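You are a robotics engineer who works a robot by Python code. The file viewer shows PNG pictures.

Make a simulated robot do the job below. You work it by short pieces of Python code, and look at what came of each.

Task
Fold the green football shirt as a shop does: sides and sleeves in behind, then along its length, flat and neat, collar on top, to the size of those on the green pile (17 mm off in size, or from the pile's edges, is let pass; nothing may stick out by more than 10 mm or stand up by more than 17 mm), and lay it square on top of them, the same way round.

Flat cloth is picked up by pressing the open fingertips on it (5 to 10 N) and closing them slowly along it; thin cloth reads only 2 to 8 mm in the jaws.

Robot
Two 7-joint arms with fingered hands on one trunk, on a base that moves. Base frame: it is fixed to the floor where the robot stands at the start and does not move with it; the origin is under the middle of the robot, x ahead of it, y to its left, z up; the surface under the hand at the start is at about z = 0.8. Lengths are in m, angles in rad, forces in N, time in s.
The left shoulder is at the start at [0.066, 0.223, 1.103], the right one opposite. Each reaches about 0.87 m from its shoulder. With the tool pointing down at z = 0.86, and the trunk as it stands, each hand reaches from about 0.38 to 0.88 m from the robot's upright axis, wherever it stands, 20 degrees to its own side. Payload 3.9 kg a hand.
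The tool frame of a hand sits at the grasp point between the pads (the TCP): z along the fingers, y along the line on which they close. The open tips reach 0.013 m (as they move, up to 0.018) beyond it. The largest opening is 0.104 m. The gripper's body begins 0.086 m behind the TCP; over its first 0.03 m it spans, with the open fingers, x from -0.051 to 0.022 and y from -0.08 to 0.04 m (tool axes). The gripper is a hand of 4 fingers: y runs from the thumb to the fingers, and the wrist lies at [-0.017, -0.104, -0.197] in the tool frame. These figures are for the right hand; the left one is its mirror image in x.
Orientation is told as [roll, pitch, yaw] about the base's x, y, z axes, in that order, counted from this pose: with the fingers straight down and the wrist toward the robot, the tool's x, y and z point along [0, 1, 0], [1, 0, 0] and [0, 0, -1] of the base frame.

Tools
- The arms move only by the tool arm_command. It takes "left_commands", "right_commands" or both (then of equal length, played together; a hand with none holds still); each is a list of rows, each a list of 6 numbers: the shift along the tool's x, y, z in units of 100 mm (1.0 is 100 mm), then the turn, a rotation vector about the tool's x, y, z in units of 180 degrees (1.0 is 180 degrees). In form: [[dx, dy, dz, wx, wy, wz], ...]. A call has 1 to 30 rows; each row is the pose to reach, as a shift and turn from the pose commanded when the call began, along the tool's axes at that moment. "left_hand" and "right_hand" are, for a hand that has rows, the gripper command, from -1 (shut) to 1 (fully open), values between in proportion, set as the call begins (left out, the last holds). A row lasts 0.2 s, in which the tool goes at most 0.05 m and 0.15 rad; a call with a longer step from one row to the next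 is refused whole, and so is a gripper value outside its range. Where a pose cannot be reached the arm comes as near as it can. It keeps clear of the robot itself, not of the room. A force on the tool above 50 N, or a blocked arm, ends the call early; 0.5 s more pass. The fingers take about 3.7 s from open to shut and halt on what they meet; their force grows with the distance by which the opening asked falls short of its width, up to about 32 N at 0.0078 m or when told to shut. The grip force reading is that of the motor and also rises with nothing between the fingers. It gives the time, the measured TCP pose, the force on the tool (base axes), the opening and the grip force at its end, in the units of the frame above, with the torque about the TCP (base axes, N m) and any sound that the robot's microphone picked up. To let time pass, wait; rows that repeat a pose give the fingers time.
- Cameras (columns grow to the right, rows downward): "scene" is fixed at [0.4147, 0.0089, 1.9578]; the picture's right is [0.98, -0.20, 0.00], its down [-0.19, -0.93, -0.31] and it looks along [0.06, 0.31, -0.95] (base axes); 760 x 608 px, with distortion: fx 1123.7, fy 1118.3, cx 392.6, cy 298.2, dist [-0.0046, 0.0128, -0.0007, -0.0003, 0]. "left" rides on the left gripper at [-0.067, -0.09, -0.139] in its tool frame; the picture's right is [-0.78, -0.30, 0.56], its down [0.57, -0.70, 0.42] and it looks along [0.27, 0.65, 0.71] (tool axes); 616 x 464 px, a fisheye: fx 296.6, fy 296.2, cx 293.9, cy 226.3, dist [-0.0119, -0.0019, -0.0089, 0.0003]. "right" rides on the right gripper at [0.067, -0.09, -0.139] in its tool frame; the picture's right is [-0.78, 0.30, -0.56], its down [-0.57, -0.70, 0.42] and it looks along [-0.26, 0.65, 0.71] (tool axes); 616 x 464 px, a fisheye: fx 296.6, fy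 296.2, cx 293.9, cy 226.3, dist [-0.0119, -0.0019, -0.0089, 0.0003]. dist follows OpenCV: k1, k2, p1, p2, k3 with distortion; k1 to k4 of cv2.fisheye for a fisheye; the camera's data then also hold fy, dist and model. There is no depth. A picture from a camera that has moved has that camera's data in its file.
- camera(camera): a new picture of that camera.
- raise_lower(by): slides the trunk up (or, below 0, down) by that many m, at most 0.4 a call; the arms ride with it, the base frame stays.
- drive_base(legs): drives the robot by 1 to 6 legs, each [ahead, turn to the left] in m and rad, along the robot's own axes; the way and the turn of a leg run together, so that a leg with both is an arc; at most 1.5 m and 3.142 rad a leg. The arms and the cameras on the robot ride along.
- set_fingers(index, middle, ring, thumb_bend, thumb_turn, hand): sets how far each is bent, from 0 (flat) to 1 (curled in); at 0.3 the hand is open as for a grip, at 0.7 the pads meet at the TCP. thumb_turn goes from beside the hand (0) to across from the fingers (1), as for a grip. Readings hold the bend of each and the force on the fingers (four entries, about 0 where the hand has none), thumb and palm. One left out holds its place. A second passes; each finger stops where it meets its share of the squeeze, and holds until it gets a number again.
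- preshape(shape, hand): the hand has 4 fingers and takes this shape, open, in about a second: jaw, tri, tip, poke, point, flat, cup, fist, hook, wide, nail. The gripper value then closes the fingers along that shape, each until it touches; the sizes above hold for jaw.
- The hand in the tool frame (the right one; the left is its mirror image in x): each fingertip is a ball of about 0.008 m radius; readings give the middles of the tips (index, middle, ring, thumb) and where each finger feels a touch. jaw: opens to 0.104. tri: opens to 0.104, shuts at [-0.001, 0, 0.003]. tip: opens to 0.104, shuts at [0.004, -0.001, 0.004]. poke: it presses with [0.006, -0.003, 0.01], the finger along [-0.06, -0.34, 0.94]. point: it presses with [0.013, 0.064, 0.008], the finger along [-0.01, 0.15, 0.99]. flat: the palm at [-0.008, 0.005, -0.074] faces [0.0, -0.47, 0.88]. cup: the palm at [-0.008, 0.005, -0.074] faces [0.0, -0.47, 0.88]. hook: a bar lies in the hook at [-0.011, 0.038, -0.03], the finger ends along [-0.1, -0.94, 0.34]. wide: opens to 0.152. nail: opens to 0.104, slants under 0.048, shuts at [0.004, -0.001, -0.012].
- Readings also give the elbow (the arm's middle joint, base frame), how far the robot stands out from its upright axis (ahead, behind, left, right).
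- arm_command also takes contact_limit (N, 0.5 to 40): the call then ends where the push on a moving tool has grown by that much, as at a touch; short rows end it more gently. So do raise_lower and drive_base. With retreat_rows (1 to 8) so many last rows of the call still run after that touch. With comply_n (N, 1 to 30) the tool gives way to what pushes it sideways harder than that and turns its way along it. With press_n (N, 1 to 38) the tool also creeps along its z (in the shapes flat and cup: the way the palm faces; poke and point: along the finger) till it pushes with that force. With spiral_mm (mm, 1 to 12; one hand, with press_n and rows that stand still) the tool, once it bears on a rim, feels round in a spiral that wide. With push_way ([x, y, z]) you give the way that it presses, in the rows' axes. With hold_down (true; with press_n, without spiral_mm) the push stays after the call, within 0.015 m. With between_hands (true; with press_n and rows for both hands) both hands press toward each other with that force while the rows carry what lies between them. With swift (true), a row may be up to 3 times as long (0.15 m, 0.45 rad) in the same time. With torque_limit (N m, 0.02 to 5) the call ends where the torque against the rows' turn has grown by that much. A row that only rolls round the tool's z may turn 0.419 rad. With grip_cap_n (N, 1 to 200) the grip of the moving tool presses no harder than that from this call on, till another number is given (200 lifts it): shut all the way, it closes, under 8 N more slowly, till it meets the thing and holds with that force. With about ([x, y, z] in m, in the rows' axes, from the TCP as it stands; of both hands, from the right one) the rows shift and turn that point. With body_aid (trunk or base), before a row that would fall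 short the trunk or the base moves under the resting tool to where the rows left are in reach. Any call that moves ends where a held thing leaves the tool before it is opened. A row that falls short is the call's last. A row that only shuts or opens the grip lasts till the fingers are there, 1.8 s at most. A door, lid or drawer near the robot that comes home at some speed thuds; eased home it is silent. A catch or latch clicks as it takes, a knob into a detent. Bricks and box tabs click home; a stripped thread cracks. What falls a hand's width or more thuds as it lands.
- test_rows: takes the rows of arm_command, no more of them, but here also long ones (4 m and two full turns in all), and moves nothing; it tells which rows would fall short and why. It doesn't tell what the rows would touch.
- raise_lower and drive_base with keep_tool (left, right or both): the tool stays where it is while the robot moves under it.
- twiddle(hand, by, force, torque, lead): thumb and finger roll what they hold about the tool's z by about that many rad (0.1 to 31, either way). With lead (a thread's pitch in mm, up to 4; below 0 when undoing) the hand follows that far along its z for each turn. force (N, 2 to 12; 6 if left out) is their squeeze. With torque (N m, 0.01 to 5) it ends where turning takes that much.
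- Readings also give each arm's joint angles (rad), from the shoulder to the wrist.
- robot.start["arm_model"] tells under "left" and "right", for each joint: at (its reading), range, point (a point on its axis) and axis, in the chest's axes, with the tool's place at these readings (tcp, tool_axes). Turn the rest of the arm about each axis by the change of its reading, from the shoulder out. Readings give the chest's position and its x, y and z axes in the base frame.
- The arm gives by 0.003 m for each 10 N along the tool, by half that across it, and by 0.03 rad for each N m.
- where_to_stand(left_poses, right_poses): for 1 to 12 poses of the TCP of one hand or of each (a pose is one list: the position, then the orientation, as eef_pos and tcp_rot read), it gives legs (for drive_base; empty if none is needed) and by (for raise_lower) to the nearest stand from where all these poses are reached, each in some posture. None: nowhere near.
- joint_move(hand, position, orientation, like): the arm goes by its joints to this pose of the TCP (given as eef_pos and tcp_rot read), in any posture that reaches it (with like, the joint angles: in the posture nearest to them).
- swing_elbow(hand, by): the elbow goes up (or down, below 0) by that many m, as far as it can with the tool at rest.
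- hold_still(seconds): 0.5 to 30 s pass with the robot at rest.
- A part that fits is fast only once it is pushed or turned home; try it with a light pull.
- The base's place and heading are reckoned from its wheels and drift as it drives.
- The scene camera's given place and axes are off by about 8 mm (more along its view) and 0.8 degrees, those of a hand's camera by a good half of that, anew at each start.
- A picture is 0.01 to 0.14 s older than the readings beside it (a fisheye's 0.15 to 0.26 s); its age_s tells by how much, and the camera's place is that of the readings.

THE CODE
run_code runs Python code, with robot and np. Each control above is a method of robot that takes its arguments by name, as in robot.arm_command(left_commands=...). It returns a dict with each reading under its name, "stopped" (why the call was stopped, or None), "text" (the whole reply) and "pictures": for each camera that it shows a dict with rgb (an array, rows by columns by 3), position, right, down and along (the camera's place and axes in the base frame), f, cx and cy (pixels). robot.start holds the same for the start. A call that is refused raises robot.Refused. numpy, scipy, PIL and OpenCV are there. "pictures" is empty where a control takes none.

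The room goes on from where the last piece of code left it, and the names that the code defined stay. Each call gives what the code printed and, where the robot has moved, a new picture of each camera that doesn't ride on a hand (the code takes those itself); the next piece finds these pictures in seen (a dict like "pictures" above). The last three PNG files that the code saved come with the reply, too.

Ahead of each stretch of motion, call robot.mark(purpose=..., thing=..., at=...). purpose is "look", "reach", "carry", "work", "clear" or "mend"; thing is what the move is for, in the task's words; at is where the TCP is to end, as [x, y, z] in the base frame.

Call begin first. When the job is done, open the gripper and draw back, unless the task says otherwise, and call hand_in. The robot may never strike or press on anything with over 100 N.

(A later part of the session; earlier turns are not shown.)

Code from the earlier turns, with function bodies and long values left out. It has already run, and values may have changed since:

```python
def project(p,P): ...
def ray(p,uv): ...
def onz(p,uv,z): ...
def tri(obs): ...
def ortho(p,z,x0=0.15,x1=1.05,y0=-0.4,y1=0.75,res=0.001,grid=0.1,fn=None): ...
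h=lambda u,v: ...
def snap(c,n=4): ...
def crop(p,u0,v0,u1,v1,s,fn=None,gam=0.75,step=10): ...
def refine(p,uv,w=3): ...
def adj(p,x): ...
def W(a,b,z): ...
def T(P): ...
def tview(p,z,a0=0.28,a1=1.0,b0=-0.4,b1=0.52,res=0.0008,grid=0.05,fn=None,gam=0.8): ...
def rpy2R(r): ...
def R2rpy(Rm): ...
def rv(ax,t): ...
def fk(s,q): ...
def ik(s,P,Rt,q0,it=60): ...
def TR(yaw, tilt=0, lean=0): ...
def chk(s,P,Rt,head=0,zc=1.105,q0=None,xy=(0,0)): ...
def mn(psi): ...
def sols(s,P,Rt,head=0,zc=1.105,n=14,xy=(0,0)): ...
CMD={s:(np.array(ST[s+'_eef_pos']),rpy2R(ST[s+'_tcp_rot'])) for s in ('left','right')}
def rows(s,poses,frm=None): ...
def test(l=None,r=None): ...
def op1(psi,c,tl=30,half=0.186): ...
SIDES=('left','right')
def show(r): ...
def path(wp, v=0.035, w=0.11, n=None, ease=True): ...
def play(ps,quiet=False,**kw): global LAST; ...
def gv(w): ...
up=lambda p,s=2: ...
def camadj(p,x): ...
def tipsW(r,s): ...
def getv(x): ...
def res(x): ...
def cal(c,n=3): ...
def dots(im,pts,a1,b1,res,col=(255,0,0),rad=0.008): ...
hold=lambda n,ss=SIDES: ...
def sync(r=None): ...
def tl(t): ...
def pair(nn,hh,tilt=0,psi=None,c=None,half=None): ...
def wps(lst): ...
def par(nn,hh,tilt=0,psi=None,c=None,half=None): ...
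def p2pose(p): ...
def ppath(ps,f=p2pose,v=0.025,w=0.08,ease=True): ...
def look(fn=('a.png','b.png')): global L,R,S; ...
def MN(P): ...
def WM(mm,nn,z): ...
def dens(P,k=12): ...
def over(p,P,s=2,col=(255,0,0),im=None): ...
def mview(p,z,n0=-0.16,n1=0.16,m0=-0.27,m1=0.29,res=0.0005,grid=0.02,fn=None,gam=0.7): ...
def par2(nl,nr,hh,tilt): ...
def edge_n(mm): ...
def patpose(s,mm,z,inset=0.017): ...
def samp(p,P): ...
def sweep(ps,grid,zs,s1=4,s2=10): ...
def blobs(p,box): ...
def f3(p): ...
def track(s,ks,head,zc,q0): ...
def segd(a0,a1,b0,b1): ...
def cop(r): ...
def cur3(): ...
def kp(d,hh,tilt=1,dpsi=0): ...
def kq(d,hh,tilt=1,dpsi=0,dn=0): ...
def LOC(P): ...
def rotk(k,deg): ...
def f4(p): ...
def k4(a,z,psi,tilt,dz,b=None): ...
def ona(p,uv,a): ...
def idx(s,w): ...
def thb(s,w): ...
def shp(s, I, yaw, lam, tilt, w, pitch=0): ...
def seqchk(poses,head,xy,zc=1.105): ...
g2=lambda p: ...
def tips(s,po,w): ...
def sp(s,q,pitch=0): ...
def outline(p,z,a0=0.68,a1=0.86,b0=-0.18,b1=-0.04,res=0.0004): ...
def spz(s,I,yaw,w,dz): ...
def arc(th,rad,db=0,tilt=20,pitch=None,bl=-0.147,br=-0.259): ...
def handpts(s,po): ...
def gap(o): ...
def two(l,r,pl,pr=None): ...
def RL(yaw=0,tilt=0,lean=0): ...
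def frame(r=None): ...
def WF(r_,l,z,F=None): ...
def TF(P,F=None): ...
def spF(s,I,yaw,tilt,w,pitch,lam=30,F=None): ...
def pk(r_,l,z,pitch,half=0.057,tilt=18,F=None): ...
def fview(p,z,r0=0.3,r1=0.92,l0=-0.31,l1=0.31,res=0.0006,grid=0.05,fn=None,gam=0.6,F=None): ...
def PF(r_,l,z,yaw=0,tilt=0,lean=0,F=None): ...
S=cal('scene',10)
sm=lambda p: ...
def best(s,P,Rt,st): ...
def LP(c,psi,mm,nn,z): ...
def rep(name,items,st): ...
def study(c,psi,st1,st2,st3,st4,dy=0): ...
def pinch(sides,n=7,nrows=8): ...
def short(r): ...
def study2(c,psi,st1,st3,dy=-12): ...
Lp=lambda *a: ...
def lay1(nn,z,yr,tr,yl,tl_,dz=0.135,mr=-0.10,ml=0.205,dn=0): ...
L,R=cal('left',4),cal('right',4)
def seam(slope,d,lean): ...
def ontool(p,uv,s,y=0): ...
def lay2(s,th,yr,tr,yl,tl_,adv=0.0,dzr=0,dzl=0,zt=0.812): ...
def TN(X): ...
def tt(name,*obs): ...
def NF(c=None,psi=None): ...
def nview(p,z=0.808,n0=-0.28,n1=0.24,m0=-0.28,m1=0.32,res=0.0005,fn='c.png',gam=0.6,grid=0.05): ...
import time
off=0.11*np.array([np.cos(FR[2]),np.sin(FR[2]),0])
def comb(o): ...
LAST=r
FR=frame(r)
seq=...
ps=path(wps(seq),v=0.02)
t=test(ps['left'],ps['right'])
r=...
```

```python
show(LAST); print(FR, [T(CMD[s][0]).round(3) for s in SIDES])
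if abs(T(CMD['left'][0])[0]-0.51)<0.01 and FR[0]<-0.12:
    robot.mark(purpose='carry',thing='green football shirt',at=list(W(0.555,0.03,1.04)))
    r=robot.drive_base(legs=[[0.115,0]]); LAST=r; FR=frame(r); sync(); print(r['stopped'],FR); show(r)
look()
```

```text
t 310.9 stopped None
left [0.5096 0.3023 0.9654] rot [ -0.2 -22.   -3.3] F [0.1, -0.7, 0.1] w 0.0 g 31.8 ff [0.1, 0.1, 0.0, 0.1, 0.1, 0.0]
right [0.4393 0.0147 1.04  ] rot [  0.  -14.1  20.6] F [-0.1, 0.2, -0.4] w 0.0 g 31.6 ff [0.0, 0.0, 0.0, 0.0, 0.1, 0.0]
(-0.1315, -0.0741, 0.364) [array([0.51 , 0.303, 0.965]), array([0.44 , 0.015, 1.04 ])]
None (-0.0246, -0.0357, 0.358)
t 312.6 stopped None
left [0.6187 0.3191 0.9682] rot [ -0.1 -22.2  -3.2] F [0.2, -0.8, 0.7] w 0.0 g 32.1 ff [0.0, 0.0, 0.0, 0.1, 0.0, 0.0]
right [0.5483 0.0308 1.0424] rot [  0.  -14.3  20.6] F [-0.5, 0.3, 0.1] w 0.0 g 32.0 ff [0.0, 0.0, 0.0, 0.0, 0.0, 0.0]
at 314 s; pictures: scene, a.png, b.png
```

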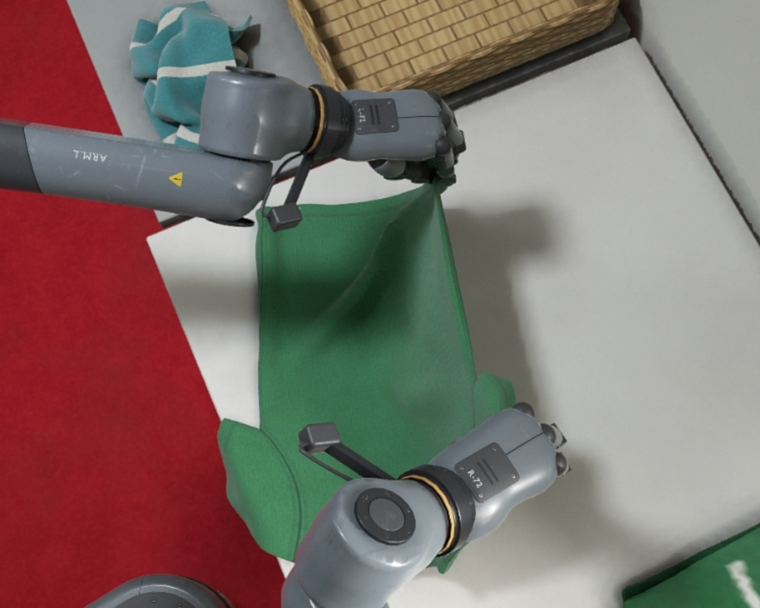

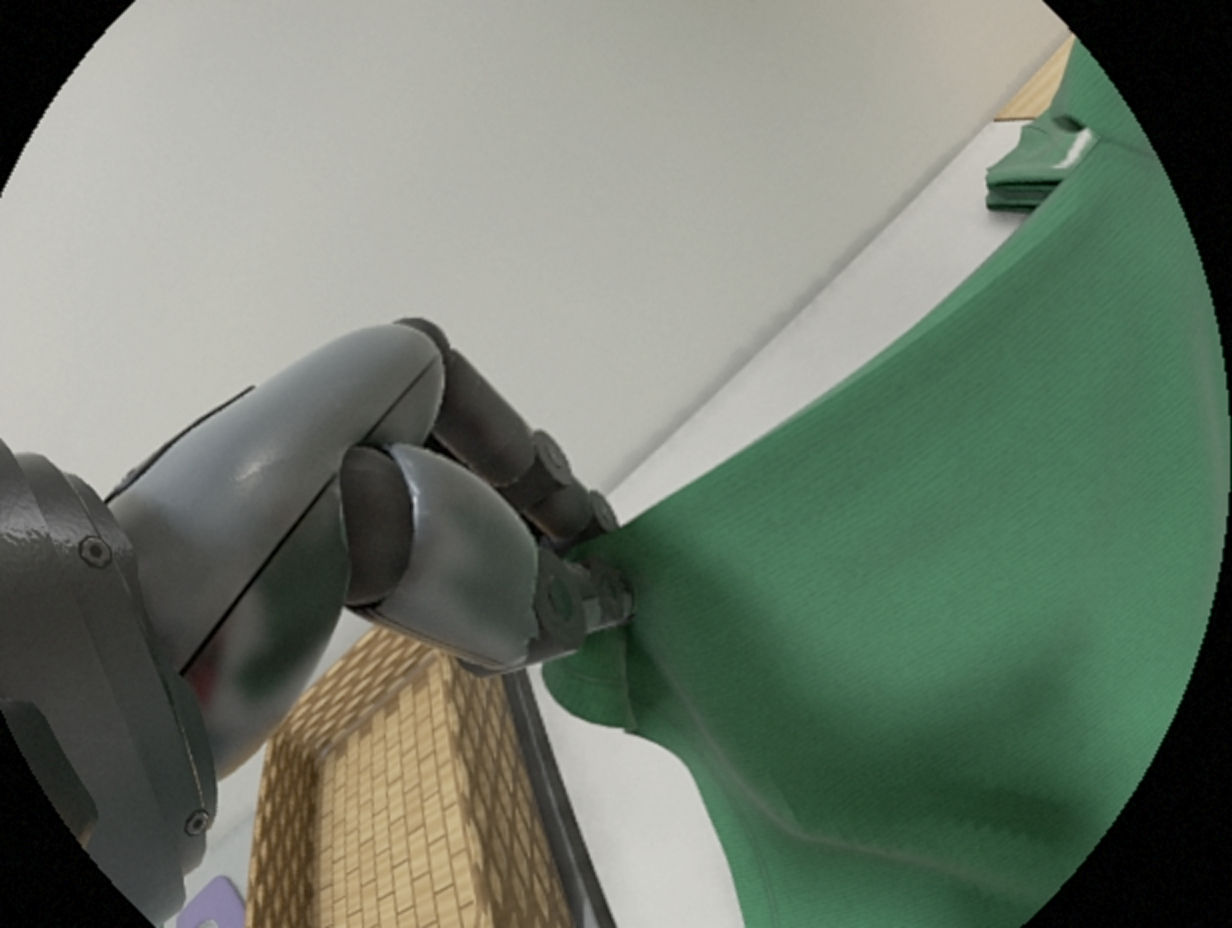

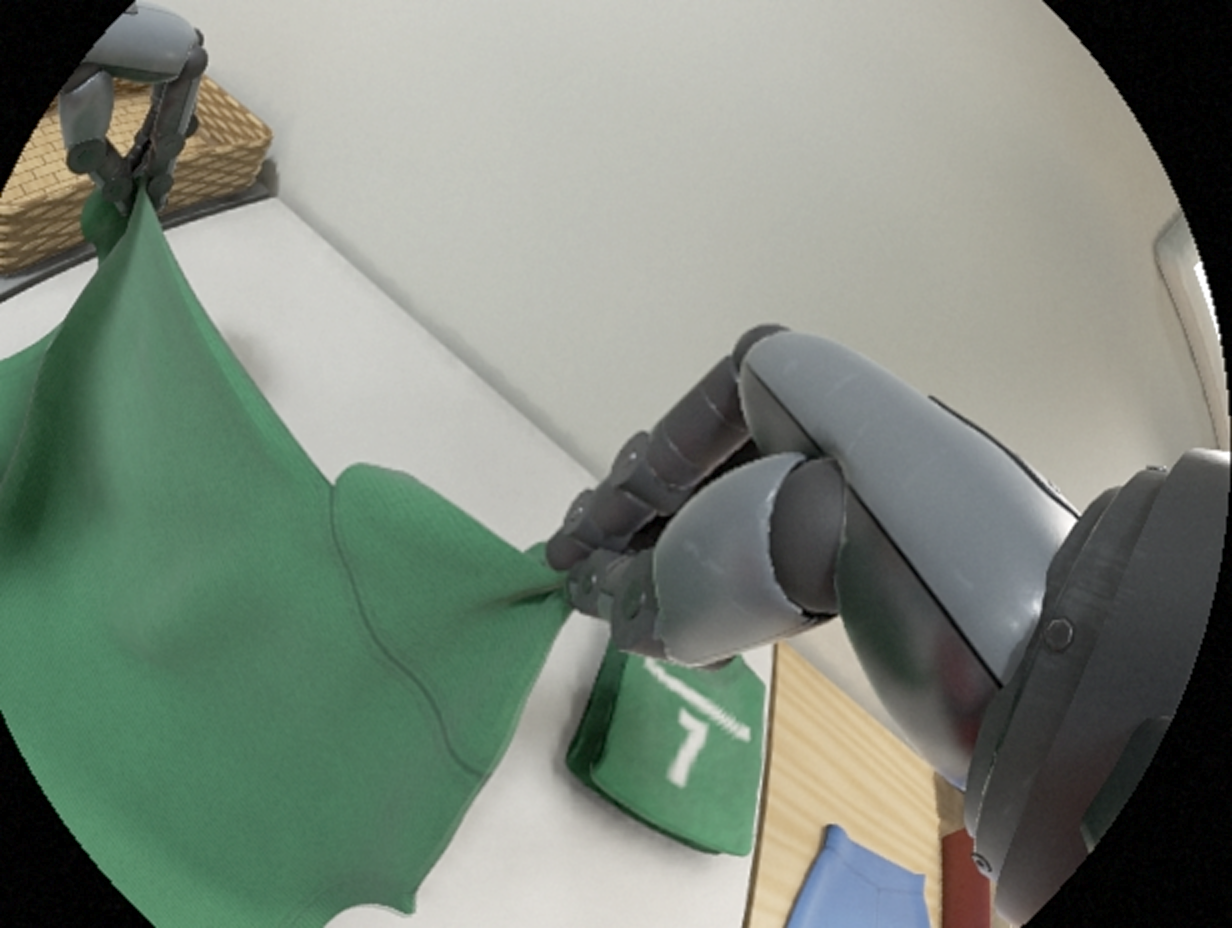

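```python
nview(S,n0=-0.36,n1=0.16)
print(TN(CMD['right'][0]),TN(CMD['left'][0]))
for uv in [(258,208),(260,428),(224,419),(259,320),(443,572)]: print(uv,TN(onz(S,np.array(uv,float),0.808)))
print(TN(onz(R,np.array(h(412,912)),0.81)))
```

```text
[-0.023 -0.124  1.042] [-0.076  0.168  0.968]
(258, 208) [-0.272  0.197  0.808]
(260, 428) [-0.261 -0.052  0.808]
(224, 419) [-0.299 -0.043  0.808]
(259, 320) [-0.266  0.066  0.808]
(443, 572) [-0.072 -0.2    0.808]
[-0.055 -0.226  0.81 ]
at 314 s; pictures: c.png
```

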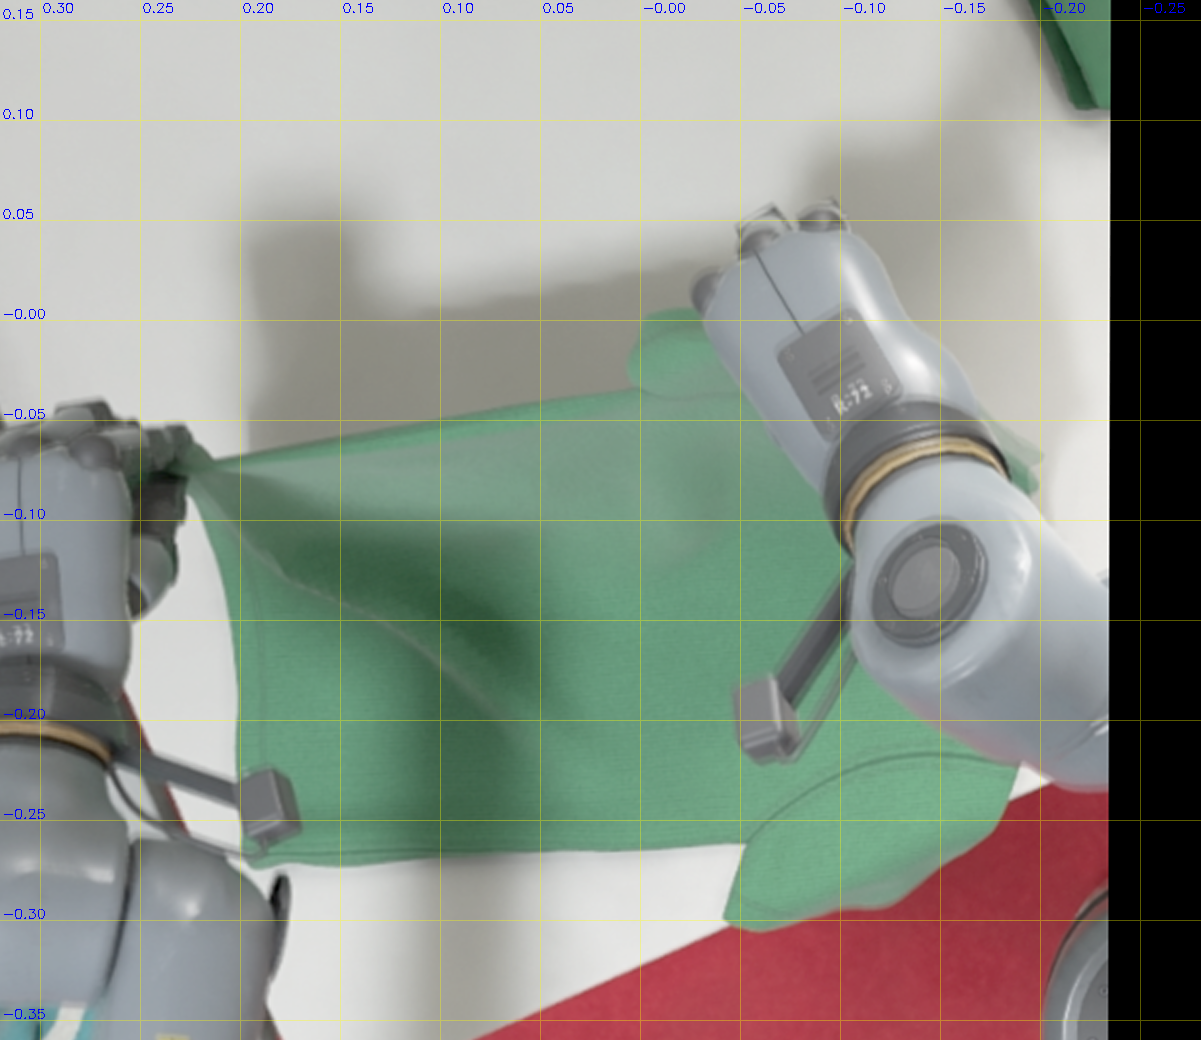

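```python
seq=[{'right':(Lp(-0.092,0.075,1.040),TR(-2,18)),'left':(Lp(0.203,0.032,0.964),TR(-20,25))}]
print([np.linalg.norm(p['right'][0]-p['left'][0]).round(3) for p in seq])
ps=path(wps(seq),v=0.016)
t=test(ps['left'],ps['right']);print(len(ps['left']),t[:200])
if t.startswith('every'):
    robot.mark(purpose='carry',thing='green football shirt',at=list(seq[-1]['right'][0]))
    r=play(ps); short(r); time.sleep(0.4)
    look(); nview(S)
```

```text
[np.float64(0.308)]
9 every row is in reach
left fingertips at the last pose, as now bent (base frame): [[0.656, 0.452, 0.96], [0.653, 0.471, 0.958], [0.655, 0.489, 0.961], [0.644, 0.46, 0.956]]
right fingertips at the las
t 316.8 stopped None
left [0.7348 0.3071 0.9617] rot [ -0.1 -25.   -7.2] F [0.3, -0.5, 0.1] w 0.0 g 31.9 ff [0.1, 0.0, 0.0, 0.1, 0.0, 0.0]
right [0.6544 0.021  1.0378] rot [  0.2 -17.8  10.6] F [0.1, 0.2, -0.1] w 0.0 g 31.6 ff [0.1, 0.1, 0.0, 0.0, 0.0, 0.0]
[] None
at 317 s; pictures: scene, a.png, b.png, c.png
```

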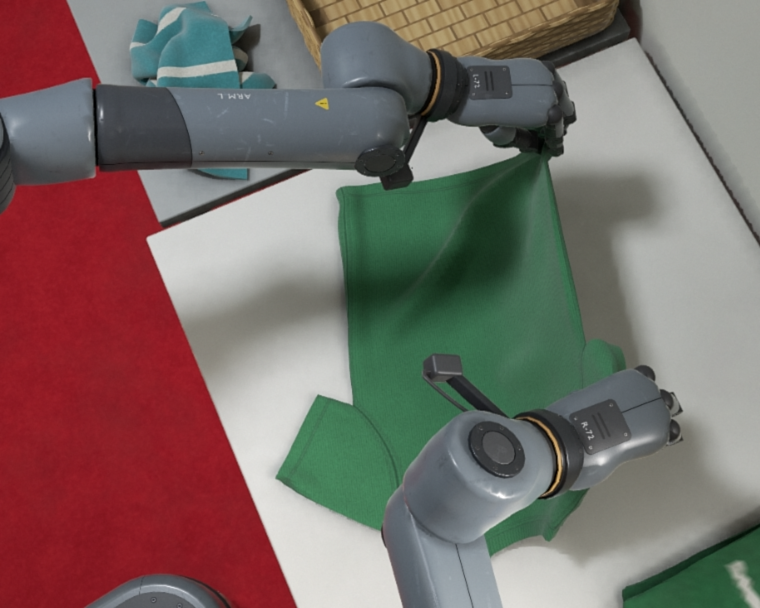

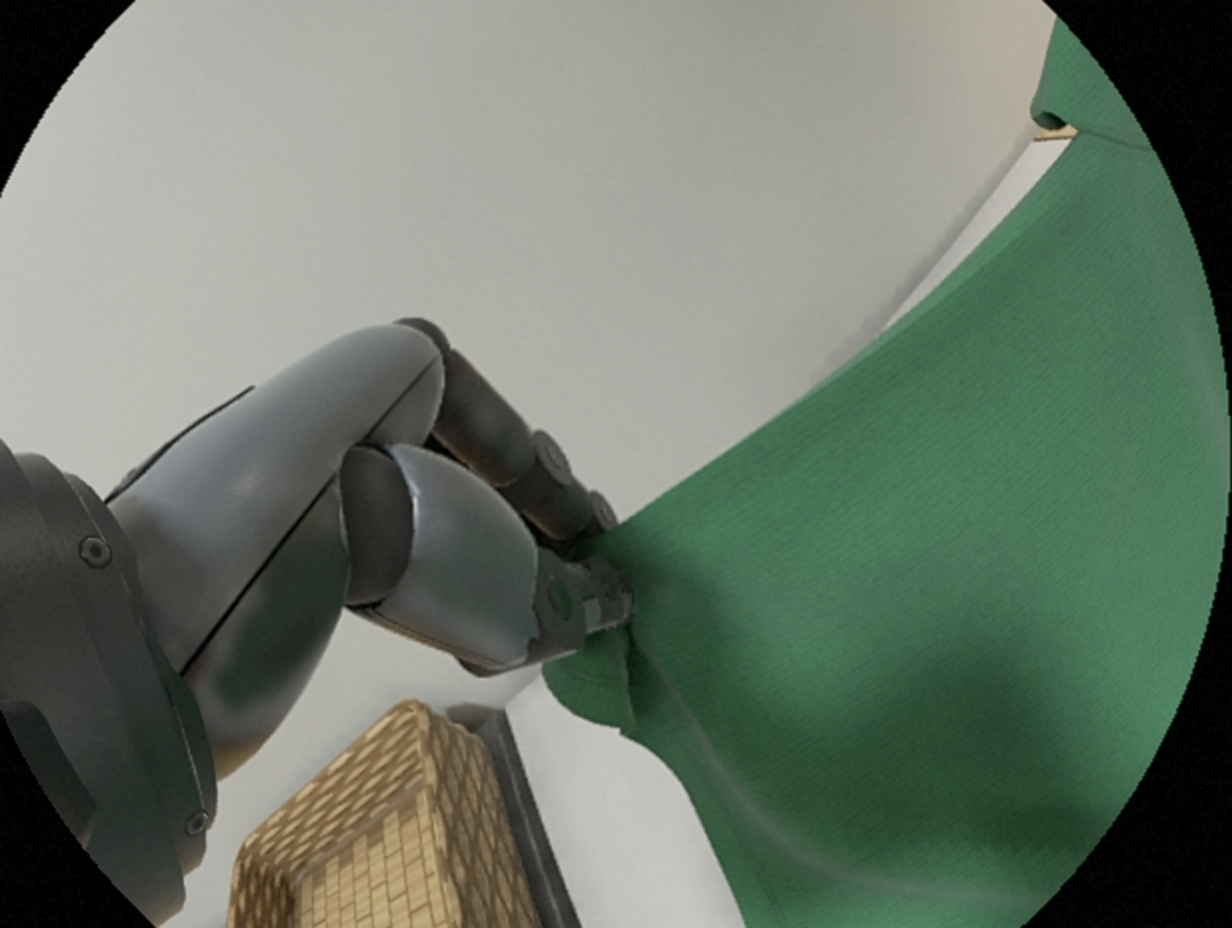

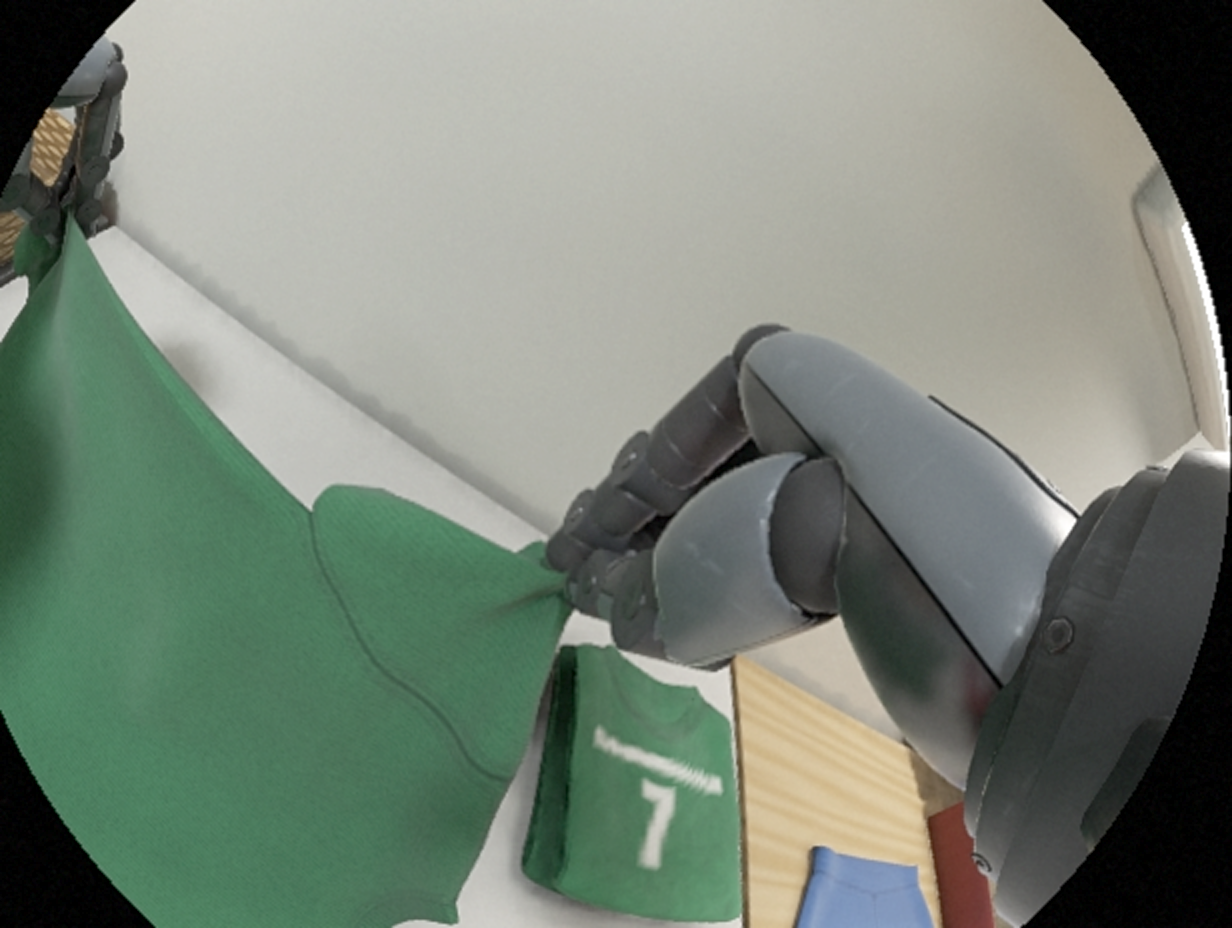

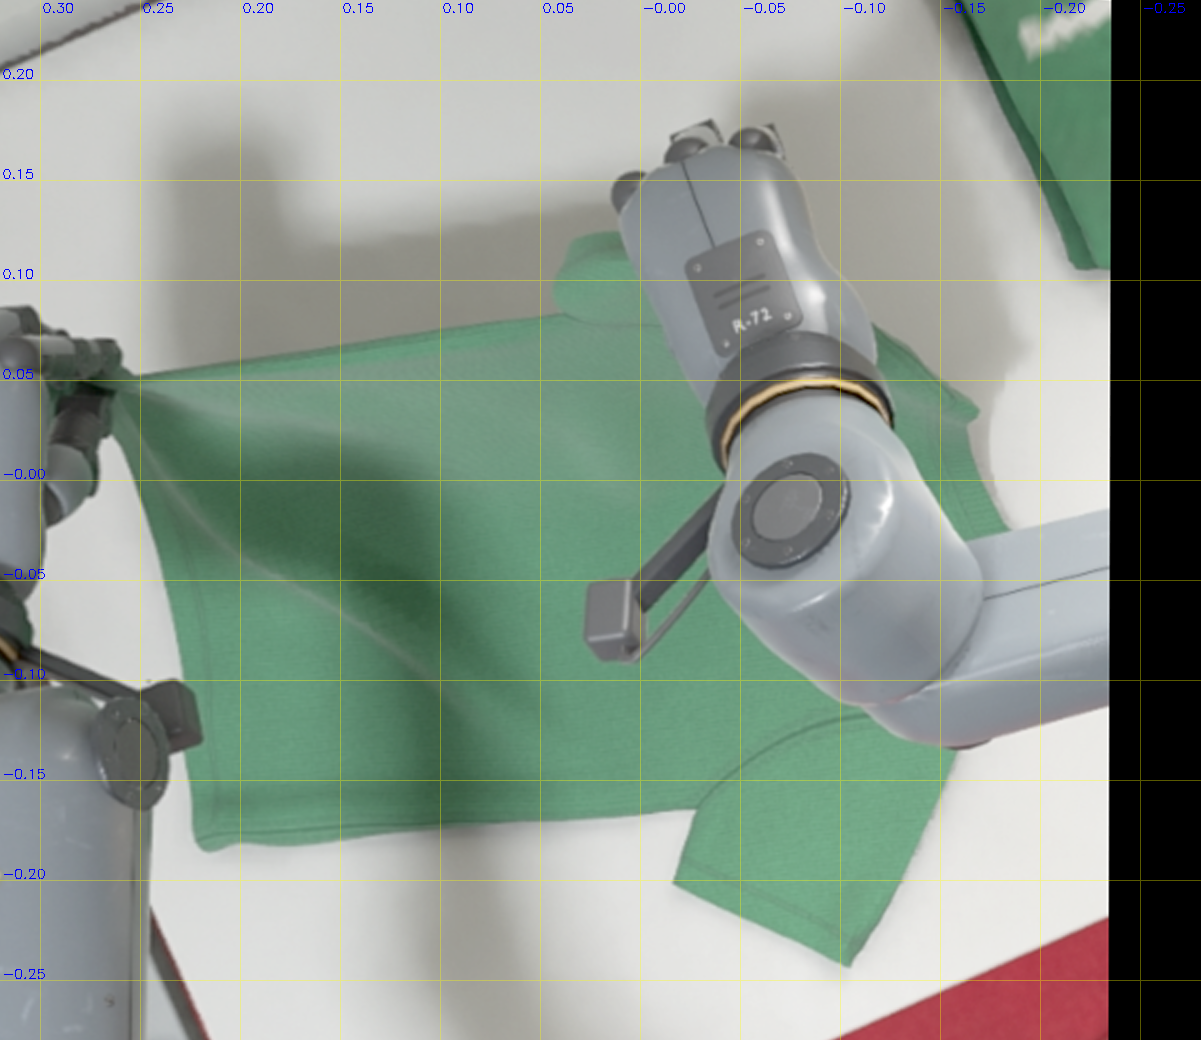

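```python
crop(S,260,170,420,540,3,'c.png',step=20,gam=0.6)
pix=np.array([(338,189),(354,404),(318,395),(276,478)],float)
mat=np.array([(-0.165,0.445),(-0.165,0.184),(-0.205,0.2),(-0.257,0.11)])-[0,0.222]
obs=np.array([TN(onz(S,u,0.808))[:2] for u in pix]); print(obs)
def rigid(A,B,w=None):
    w=np.ones(len(A)) if w is None else np.array(w,float); a=(A*w[:,None]).sum(0)/w.sum(); b=(B*w[:,None]).sum(0)/w.sum()
    A_=A-a;B_=B-b; th=np.arctan2((w*(A_[:,0]*B_[:,1]-A_[:,1]*B_[:,0])).sum(),(w*(A_*B_).sum(1)).sum())
    Rm=np.array([[np.cos(th),-np.sin(th)],[np.sin(th),np.cos(th)]]); t=b-Rm@a
    return np.degrees(th),t,(A@Rm.T+t-B)
th,t,res=rigid(mat,obs,[2,2,1,1]);print(th,t,res.round(4))
print(T(Lp(t[1],t[0],0)))
```

```text
[[-0.183  0.22 ]
 [-0.163 -0.027]
 [-0.201 -0.017]
 [-0.243 -0.105]]
4.823810286085373 [0.00031193 0.02053118] [[ 0.0001  0.0089]
 [ 0.0021 -0.0042]
 [-0.0011 -0.0016]
 [-0.0034 -0.0077]]
[0.62863574 0.15362929 0.        ]
at 317 s; pictures: c.png
```

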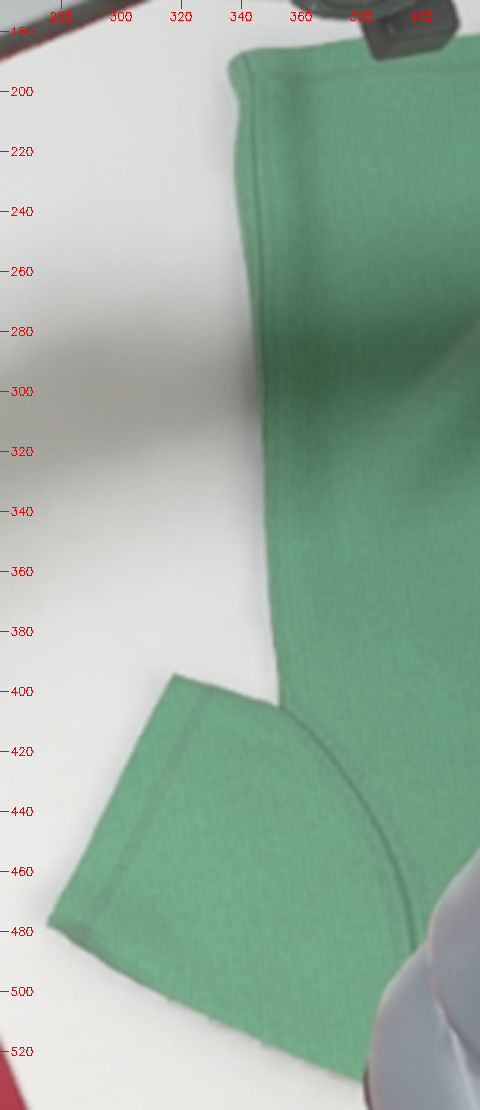

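```python
c_=(0.6286,0.1536); psi_=70.8; Y0=psi_-90
print(TN(CMD['right'][0]),TN(CMD['left'][0]))
def hp(side,mm,nn,z,yaw,tilt,lean=0): return (Lp(mm,nn,z),TR(Y0+yaw,tilt,lean))
def two(r,l): return {'right':hp('right',*r),'left':hp('left',*l)}
f1=[two((-0.112,0.095,0.995,12,20),(0.180,0.075,0.915,0,26)),
    two((-0.112,0.075,0.965,8,23),(0.180,0.082,0.885,0,28)),
    two((-0.112,0.015,0.915,4,27),(0.180,0.068,0.862,0,30)),
    two((-0.112,-0.032,0.862,2,30),(0.180,0.052,0.848,0,30))]
print([np.linalg.norm(p['right'][0]-p['left'][0]).round(3) for p in f1])
ps=path(wps(f1),v=0.016)
t=test(ps['left'],ps['right']);print(len(ps['left']),t[:400])
for p in [two((-0.112,-0.054,0.832,0,30),(0.18,0.04,0.832,0,30)),two((-0.10,-0.228,0.817,20,0),(0.19,-0.145,0.817,0,0)),two((-0.10,0.06,0.835,0,-20),(0.19,-0.035,0.835,0,-20))]:
    print(test([p['left']],[p['right']])[:300].split('left fingertips')[0])
```

```text
[ 0.065 -0.118  1.04 ] [0.047 0.179 0.964]
[np.float64(0.303), np.float64(0.303), np.float64(0.301), np.float64(0.304)]
19 left hand would fall short: row 9, 10 (row 9: the arm is stretched; short by 0.007 m and 0.0 rad; another posture of the arm reaches the last pose; with body_aid the robot looks for a place from which the rows are in reach)
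left fingertips at the last pose, as now bent (base frame): [[0.661, 0.452, 0.844], [0.658, 0.471, 0.842], [0.659, 0.489, 0.845], [0.65, 0.46, 0.84]]
right fingertips at the la
every row is in reach

every row is in reach

left hand would fall short: row 1 (row 1: the arm is stretched; short by 0.031 m and 0.175 rad; the last pose is in reach with the trunk moved by -0.1 m; with body_aid the robot looks for a place from which the rows are in reach)
at 317 s; pictures: scene
```

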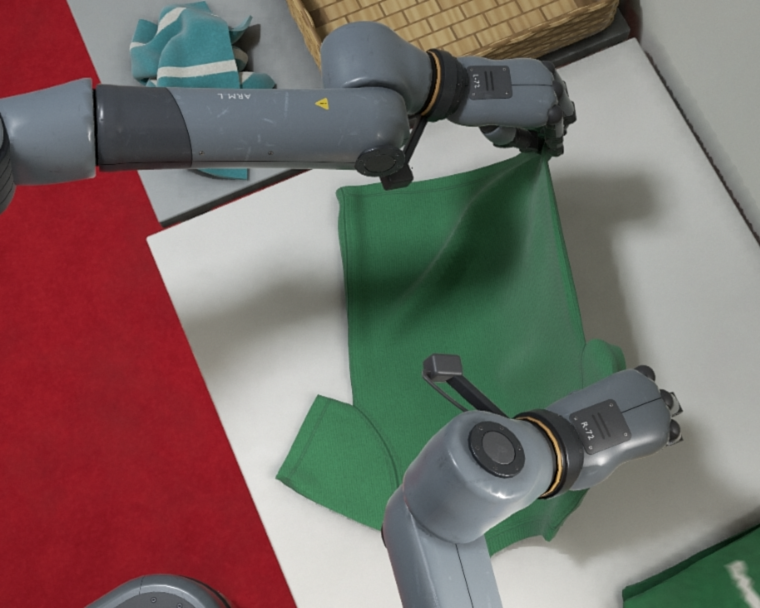

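```python
for dz in (0.06,0.08,0.10):
    o=[]
    for p in [two((-0.112,-0.054,0.832+dz,0,30),(0.18,0.04,0.832+dz,0,30)),two((-0.105,-0.222,0.817+dz,20,0),(0.19,-0.145,0.817+dz,0,0)),two((-0.105,-0.222,0.817+dz,0,0),(0.19,-0.145,0.817+dz,0,0)),two((-0.10,0.06,0.835+dz,0,-20),(0.19,-0.035,0.835+dz,0,-20))]:
        o.append(test([p['left']],[p['right']])[:130].split('left fingertips')[0])
    print(dz,o)
```

```text
0.06 ['every row is in reach\n', 'every row is in reach\n', 'every row is in reach\n', 'left hand would fall short: row 1 (row 1: the arm is stretched; short by 0.005 m and 0.035 rad; the last pose is in reach with the']
0.08 ['every row is in reach\n', 'every row is in reach\n', 'every row is in reach\n', 'every row is in reach\n']
0.1 ['every row is in reach\n', 'every row is in reach\n', 'every row is in reach\n', 'every row is in reach\n']
at 317 s; pictures: scene
```

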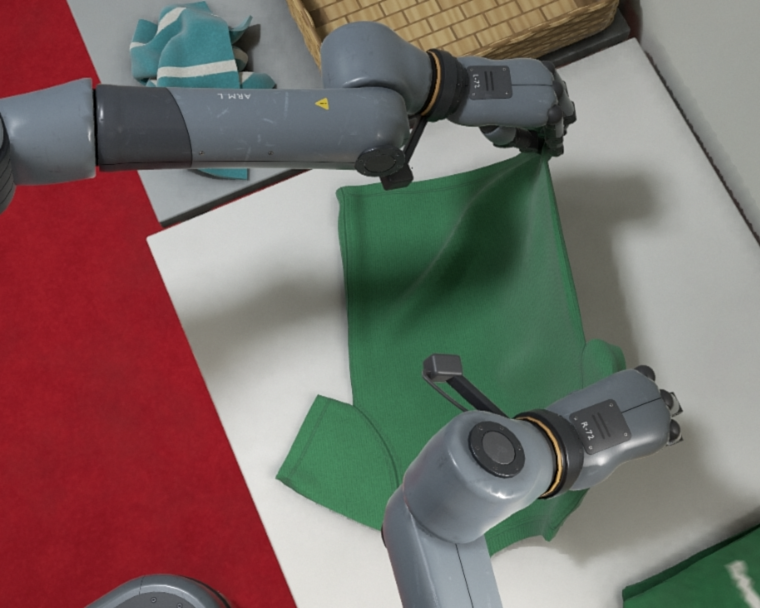

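```python
robot.mark(purpose='work',thing='green football shirt',at=list(CMD['right'][0]-[0,0,0.08]))
r=robot.raise_lower(by=-0.08); LAST=r; FR=frame(r); sync(); show(r)
look(); nview(S);
```

```text
t 319.1 stopped None
left [0.7346 0.3077 0.8822] rot [ -0.1 -25.   -7.2] F [0.3, -0.4, 0.3] w 0.0 g 32.4 ff [0.1, 0.0, 0.0, 0.1, 0.0, 0.1]
right [0.6539 0.0207 0.9586] rot [  0.2 -17.8  10.5] F [0.3, 0.1, 0.0] w 0.0 g 31.7 ff [0.1, 0.1, 0.1, 0.0, 0.1, 0.0]
at 320 s; pictures: scene, a.png, b.png, c.png
```

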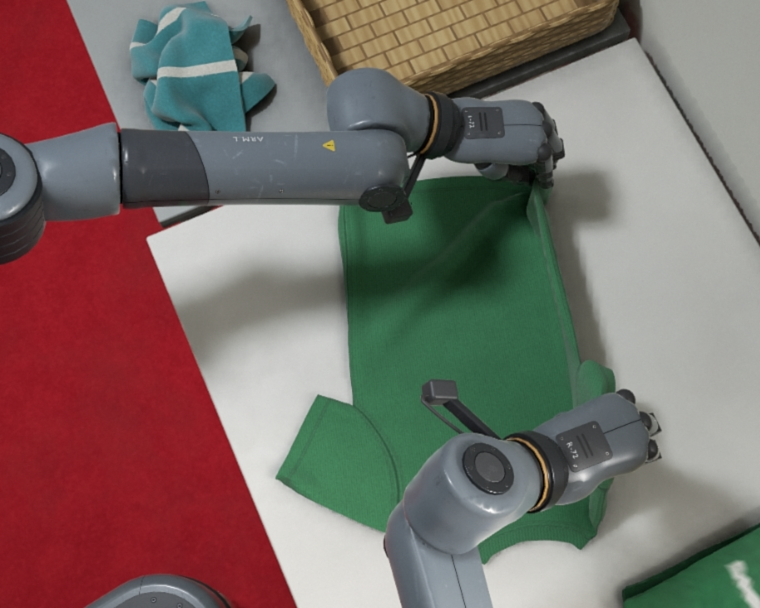

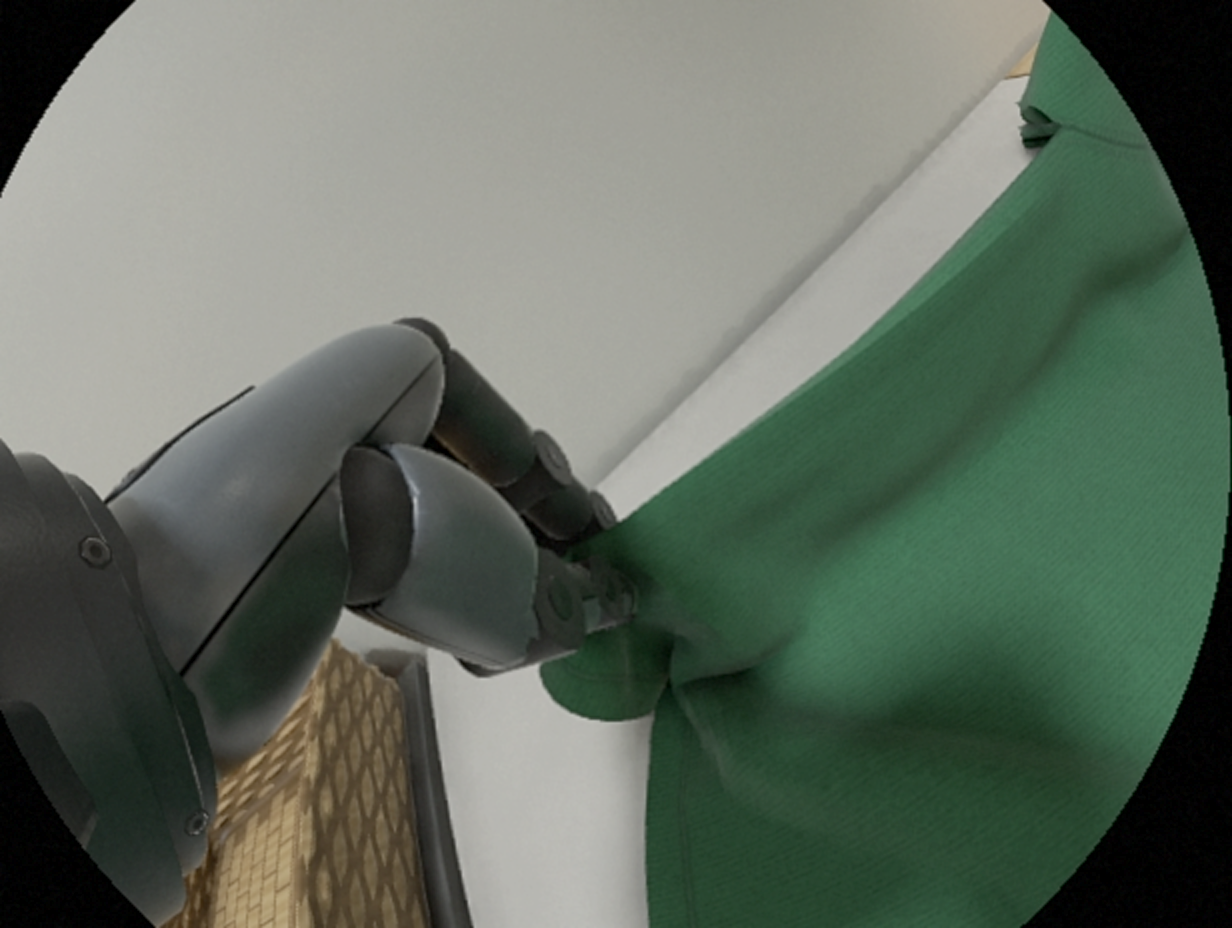

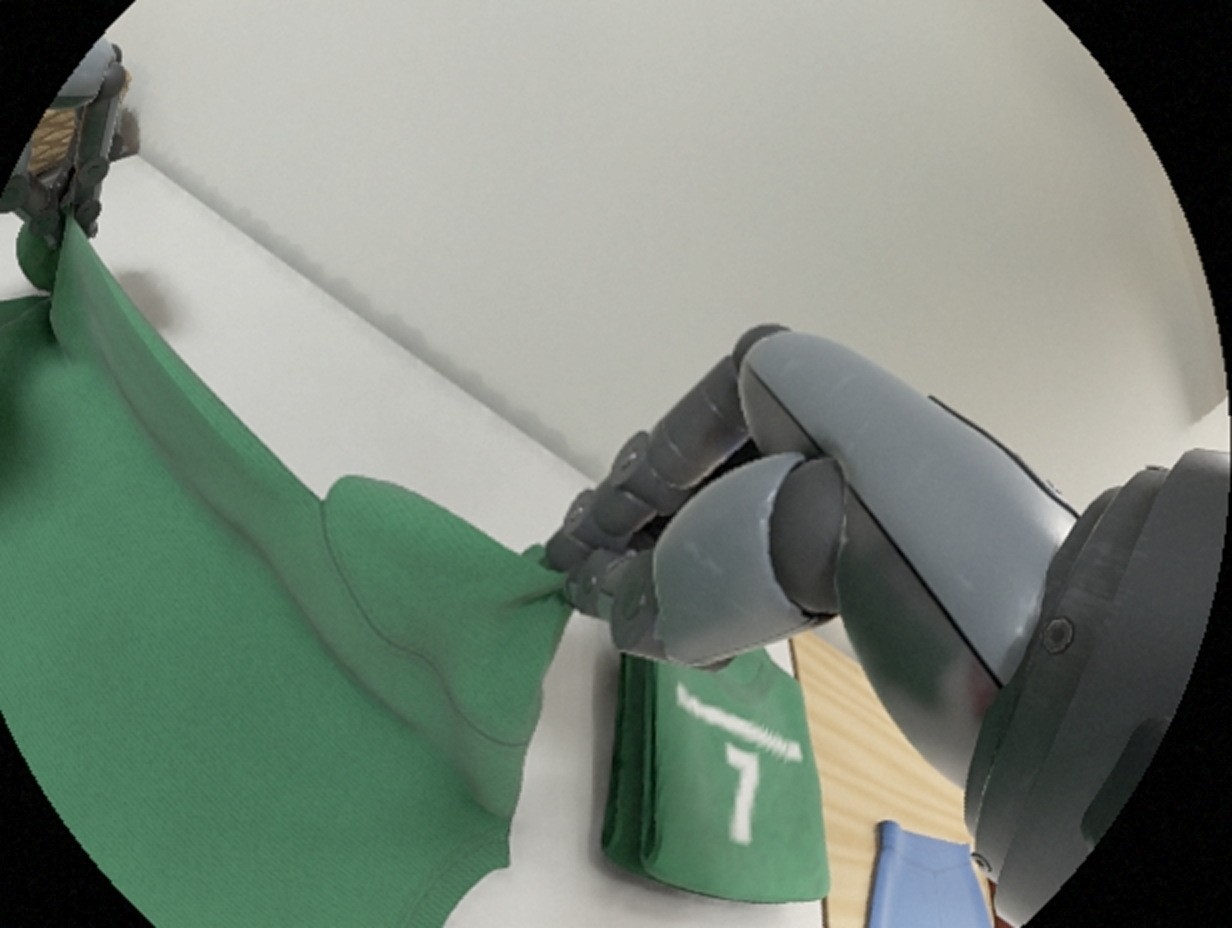

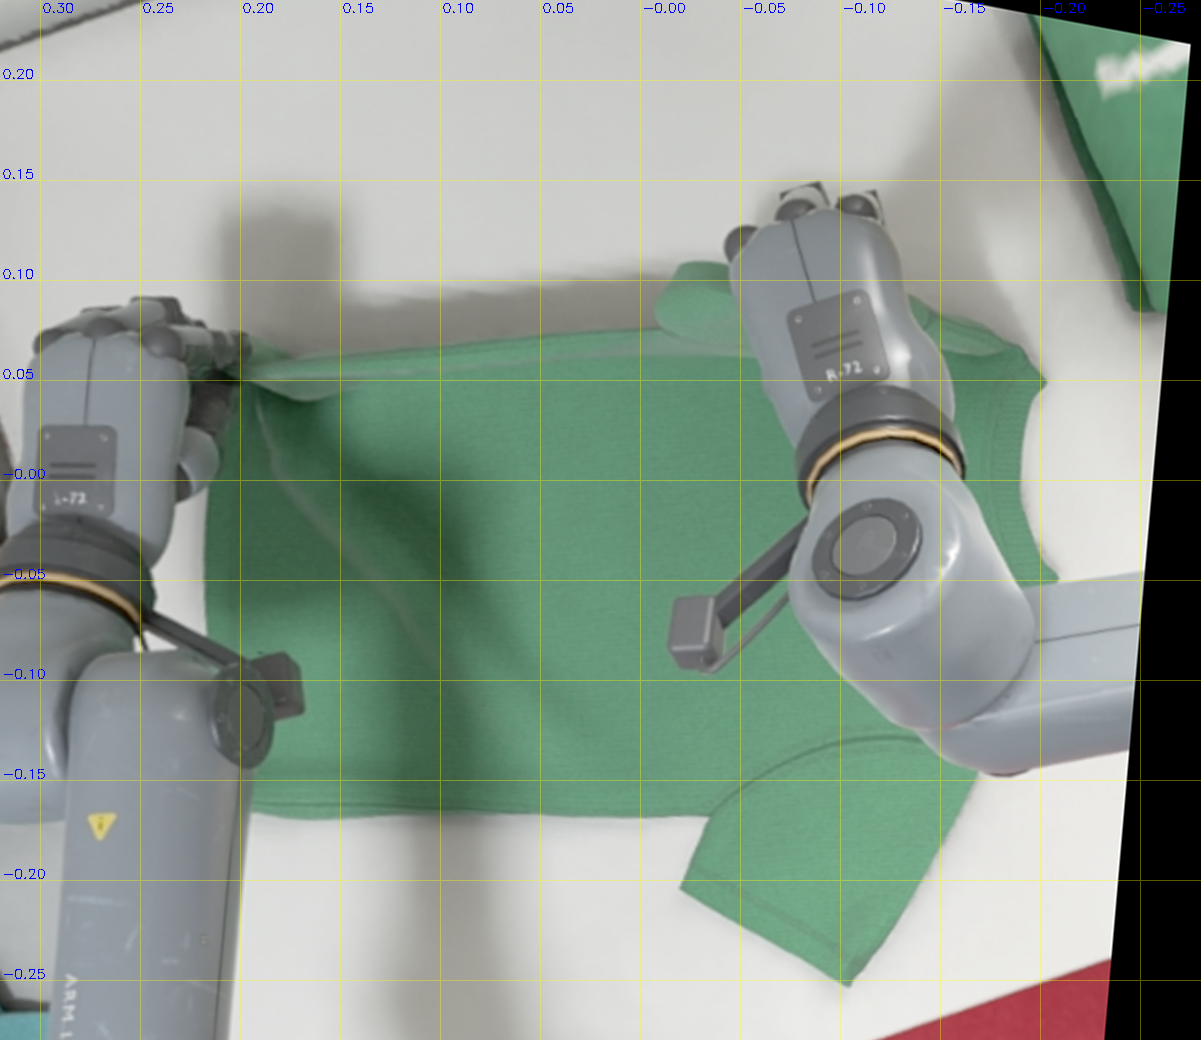

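```python
seq=[two((-0.102,0.092,0.955,10,20),(0.194,0.092,0.868,0,26))]
print([np.linalg.norm(p['right'][0]-p['left'][0]).round(3) for p in seq])
ps=path(wps(seq),v=0.012)
t=test(ps['left'],ps['right']);print(len(ps['left']),t[:200])
if t.startswith('every'):
    robot.mark(purpose='work',thing='green football shirt',at=list(seq[-1]['right'][0]))
    r=play(ps); short(r)
    look(); nview(S)
```

```text
[np.float64(0.309)]
5 every row is in reach
left fingertips at the last pose, as now bent (base frame): [[0.7, 0.461, 0.865], [0.697, 0.479, 0.864], [0.698, 0.497, 0.867], [0.688, 0.468, 0.862]]
right fingertips at the las
t 321.1 stopped None
left [0.7782 0.3058 0.8672] rot [  0.3 -25.6  -6.9] F [0.3, -0.6, 0.1] w 0.0 g 31.3 ff [0.0, 0.0, 0.0, 0.0, 0.0, 0.0]
right [0.6823 0.0273 0.9543] rot [ -0.1 -20.    3.7] F [0.2, 0.1, -0.1] w 0.0 g 31.8 ff [0.0, 0.0, 0.0, 0.0, 0.1, 0.0]
[] None
at 322 s; pictures: scene, a.png, b.png, c.png
```

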